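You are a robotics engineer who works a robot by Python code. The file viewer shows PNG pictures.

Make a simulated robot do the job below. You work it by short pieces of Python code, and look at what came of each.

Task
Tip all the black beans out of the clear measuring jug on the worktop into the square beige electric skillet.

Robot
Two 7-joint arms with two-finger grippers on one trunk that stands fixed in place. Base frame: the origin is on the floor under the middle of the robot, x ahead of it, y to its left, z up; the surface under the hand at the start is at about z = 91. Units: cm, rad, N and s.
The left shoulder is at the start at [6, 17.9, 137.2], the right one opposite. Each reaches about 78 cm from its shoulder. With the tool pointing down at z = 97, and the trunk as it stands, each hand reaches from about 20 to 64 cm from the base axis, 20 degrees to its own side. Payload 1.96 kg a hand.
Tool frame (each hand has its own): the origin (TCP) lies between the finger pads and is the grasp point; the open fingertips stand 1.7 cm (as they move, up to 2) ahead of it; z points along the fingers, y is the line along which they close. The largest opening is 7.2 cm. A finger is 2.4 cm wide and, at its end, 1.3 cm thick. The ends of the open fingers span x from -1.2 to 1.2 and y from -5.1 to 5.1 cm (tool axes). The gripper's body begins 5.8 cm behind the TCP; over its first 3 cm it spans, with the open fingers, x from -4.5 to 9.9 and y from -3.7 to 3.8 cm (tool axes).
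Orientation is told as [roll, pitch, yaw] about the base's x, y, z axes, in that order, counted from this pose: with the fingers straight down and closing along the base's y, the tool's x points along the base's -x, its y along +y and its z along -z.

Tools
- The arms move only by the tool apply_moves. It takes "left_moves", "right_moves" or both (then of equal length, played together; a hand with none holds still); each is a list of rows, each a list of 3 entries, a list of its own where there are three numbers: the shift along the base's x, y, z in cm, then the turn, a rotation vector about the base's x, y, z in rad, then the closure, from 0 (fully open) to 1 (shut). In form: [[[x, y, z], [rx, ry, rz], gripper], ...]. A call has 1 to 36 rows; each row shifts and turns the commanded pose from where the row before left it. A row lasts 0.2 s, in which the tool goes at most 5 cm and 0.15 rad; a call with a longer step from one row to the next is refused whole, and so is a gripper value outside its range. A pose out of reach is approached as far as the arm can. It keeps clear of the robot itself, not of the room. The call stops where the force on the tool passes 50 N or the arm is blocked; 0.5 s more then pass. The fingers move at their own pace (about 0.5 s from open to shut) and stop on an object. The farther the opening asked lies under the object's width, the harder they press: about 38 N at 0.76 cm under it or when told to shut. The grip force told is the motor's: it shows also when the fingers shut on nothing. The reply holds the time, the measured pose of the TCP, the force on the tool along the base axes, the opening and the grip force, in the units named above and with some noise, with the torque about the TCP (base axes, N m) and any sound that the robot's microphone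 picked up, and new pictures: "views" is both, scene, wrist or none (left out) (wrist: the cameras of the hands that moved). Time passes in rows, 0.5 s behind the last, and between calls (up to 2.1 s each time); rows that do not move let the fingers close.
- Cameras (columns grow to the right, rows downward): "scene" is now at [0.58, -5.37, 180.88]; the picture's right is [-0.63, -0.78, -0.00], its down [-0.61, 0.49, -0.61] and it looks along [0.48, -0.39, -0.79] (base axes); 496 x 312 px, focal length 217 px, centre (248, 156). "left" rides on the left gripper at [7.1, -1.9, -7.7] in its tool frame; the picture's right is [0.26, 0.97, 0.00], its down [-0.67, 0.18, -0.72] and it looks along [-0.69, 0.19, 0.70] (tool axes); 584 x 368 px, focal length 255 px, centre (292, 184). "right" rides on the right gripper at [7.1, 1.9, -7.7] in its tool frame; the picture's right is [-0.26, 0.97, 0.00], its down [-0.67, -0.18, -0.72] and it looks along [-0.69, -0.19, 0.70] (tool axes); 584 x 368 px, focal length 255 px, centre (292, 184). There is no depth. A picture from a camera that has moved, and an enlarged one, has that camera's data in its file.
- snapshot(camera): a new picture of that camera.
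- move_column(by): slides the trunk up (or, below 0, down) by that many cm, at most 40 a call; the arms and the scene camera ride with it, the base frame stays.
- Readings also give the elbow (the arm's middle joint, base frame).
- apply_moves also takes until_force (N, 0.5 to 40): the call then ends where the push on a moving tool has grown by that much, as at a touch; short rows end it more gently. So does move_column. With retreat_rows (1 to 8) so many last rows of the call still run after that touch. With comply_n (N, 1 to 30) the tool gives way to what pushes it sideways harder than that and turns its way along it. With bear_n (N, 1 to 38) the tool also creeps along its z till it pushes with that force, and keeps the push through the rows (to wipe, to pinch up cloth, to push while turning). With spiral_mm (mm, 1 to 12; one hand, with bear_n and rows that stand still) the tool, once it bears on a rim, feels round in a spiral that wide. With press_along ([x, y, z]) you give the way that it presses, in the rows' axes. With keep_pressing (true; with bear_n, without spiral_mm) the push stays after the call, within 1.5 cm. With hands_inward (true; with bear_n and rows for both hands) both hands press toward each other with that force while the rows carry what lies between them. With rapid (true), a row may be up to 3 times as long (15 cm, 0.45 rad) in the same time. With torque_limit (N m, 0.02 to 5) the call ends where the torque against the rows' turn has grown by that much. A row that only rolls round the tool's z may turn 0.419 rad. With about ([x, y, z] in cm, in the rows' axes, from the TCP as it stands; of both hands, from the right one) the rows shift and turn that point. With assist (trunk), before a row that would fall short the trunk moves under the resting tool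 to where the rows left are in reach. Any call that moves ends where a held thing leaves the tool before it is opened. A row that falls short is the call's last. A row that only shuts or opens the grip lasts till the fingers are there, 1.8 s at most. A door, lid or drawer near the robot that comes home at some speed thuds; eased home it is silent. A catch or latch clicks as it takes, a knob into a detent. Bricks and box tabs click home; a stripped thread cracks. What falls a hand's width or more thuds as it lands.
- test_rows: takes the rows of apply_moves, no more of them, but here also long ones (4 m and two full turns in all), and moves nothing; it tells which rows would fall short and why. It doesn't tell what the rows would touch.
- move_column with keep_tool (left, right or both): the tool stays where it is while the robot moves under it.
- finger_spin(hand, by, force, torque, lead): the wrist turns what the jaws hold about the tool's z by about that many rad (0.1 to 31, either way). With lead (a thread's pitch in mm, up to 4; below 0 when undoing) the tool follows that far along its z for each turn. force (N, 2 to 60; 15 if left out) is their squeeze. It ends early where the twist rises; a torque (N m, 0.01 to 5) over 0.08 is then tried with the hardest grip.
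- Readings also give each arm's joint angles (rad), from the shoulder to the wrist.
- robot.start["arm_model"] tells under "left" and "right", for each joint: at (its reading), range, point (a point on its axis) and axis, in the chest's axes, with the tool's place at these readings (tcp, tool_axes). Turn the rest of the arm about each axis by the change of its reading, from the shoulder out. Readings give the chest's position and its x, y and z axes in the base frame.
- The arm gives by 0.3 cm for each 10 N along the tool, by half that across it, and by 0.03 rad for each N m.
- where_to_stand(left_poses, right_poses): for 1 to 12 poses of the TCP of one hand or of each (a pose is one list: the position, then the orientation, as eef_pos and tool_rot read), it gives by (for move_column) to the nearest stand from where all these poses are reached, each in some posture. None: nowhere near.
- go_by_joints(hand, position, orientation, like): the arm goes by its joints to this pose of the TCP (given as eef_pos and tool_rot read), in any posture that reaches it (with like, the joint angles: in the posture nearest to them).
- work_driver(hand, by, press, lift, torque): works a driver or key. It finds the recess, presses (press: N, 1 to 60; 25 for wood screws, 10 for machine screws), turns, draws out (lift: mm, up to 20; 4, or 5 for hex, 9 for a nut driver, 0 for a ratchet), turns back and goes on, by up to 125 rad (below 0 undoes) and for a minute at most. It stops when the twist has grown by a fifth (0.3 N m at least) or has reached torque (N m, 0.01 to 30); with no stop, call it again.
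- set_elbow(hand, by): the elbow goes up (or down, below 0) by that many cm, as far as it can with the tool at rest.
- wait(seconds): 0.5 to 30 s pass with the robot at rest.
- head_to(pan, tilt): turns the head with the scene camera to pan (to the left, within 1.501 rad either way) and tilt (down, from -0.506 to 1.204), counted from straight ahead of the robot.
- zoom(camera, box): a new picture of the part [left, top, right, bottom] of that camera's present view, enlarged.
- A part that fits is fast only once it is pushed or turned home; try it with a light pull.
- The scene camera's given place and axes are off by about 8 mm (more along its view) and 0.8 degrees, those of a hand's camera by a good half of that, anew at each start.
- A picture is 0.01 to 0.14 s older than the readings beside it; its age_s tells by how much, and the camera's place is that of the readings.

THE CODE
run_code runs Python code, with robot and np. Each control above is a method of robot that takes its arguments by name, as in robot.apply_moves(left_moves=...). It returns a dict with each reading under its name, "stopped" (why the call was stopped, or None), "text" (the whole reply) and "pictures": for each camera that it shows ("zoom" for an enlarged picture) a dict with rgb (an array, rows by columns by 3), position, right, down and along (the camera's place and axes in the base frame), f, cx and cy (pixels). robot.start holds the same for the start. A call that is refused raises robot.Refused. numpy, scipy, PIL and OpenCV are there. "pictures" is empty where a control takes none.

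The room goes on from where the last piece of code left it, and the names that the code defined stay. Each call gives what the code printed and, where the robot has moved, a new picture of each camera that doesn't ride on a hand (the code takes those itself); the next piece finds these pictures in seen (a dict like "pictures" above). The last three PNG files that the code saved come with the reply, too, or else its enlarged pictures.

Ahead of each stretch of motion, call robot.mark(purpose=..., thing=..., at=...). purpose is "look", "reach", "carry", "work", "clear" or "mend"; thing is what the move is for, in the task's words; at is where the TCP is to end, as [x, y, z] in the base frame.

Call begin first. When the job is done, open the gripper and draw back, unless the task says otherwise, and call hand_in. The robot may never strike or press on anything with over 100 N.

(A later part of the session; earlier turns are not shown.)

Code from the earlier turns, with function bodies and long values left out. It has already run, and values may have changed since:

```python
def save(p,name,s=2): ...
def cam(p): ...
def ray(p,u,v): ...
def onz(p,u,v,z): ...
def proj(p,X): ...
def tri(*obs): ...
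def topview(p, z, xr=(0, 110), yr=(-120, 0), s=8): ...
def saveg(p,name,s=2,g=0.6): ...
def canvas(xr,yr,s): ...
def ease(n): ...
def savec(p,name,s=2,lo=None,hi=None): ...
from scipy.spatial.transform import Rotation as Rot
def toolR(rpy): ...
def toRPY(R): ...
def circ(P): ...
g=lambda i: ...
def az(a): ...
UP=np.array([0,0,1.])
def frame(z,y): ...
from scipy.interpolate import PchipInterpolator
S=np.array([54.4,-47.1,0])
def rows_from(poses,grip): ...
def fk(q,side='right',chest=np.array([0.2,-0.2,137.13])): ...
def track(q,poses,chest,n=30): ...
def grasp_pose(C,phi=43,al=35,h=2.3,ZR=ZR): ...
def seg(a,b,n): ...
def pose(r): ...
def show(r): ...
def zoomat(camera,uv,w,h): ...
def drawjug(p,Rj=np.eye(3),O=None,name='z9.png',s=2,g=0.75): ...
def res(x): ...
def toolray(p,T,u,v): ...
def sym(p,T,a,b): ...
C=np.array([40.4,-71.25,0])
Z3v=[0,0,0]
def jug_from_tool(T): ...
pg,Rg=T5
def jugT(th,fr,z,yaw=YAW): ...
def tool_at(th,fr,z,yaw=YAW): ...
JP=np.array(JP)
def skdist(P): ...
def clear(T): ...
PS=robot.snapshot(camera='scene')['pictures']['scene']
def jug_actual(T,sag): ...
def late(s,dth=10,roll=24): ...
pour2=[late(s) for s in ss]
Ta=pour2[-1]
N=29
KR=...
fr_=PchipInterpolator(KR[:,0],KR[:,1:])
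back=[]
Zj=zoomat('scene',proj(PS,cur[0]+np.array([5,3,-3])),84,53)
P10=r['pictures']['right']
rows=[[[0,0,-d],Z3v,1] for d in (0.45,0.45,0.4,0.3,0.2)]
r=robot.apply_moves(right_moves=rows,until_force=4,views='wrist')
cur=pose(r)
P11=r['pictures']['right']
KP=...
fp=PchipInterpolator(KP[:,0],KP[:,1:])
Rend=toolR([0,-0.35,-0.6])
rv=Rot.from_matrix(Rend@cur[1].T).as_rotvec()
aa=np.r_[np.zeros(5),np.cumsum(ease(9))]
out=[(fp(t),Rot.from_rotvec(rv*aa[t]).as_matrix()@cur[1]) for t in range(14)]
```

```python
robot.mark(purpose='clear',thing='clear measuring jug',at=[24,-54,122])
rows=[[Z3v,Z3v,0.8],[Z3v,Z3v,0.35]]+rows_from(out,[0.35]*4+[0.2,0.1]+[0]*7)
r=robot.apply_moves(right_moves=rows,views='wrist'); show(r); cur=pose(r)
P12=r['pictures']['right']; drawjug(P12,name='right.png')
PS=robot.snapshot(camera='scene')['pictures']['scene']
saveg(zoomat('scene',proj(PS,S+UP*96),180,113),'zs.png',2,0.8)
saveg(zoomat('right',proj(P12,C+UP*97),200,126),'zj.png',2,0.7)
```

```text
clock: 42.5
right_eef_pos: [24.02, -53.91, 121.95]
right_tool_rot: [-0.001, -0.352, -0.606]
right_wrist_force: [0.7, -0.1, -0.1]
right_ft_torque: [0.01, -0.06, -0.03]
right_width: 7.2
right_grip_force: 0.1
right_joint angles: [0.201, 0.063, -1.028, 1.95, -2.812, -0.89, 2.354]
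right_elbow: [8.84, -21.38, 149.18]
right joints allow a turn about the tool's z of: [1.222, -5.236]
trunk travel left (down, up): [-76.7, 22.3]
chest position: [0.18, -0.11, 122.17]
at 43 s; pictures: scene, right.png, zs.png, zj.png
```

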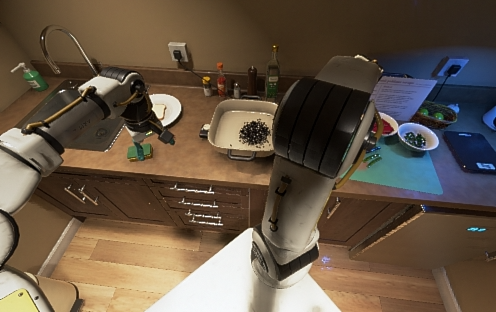

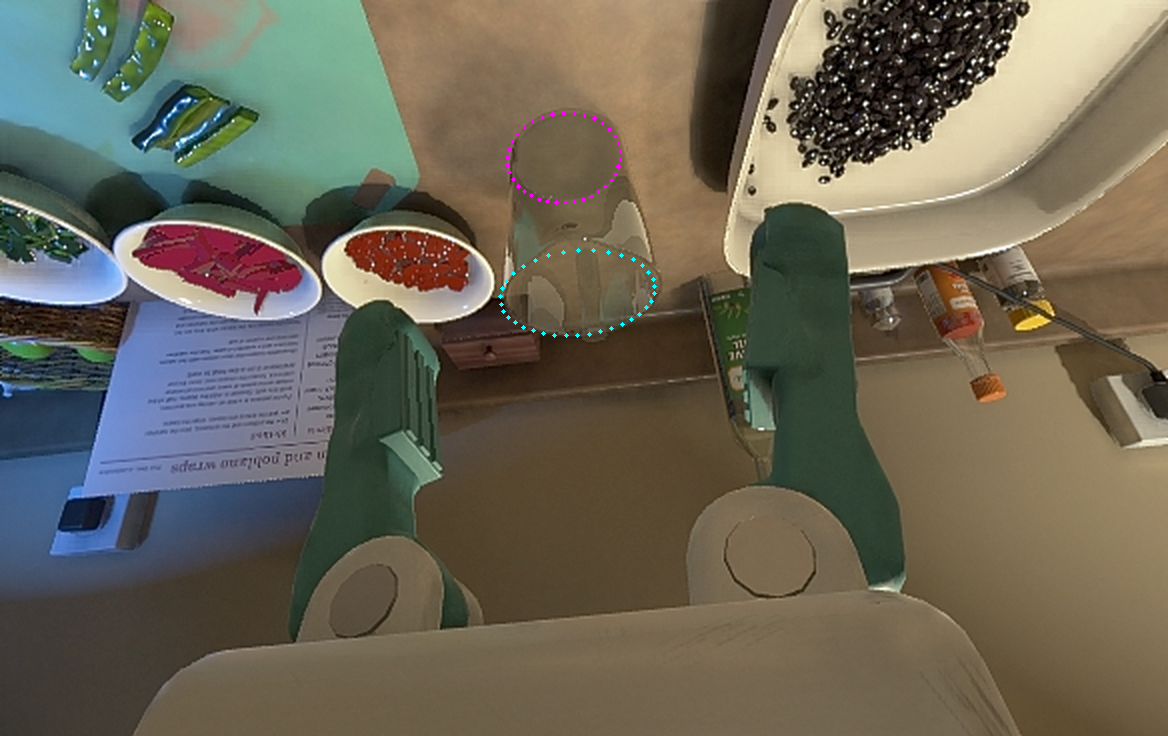

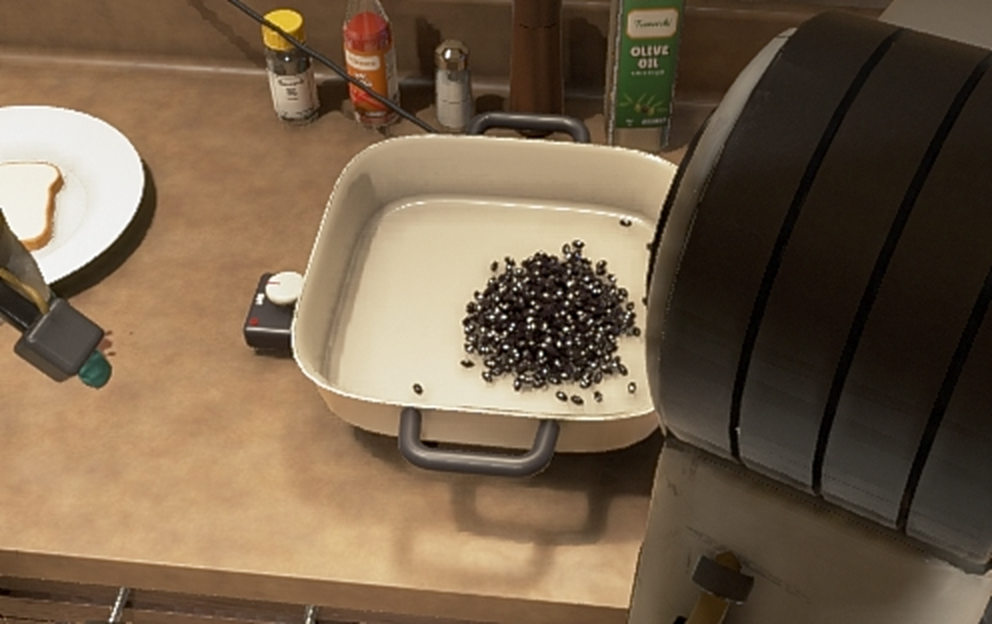

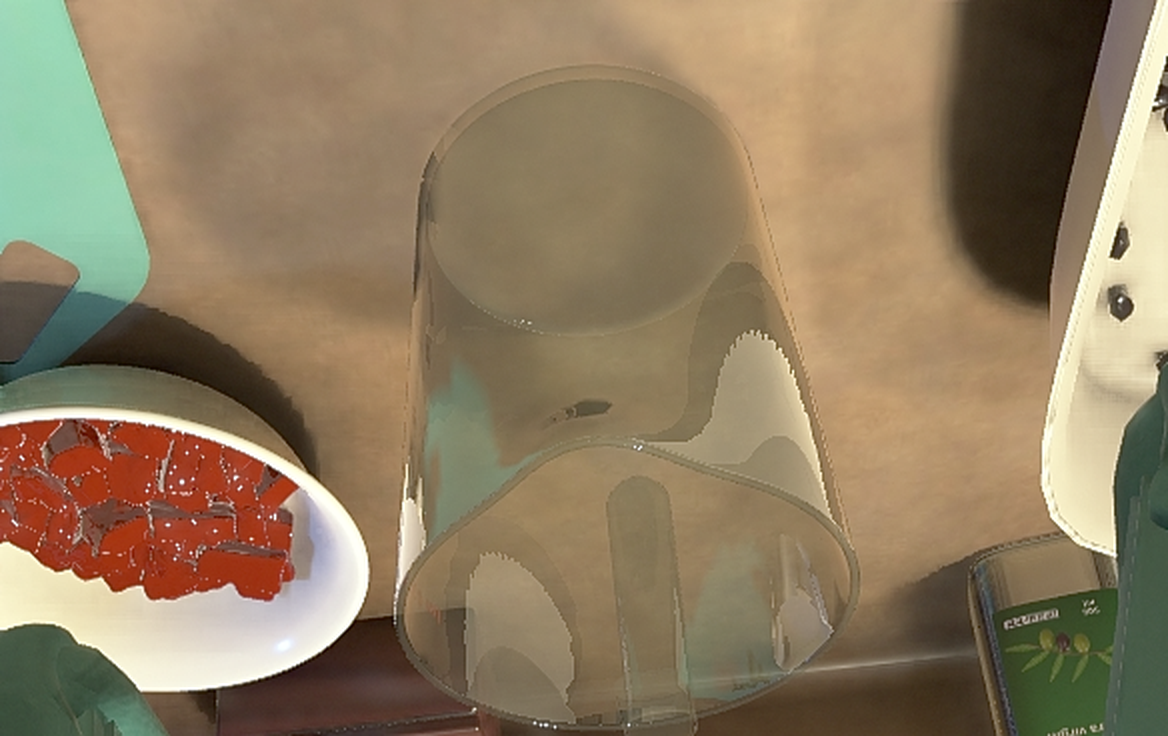

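Request:
hand_in()

```text
Handed in.
```

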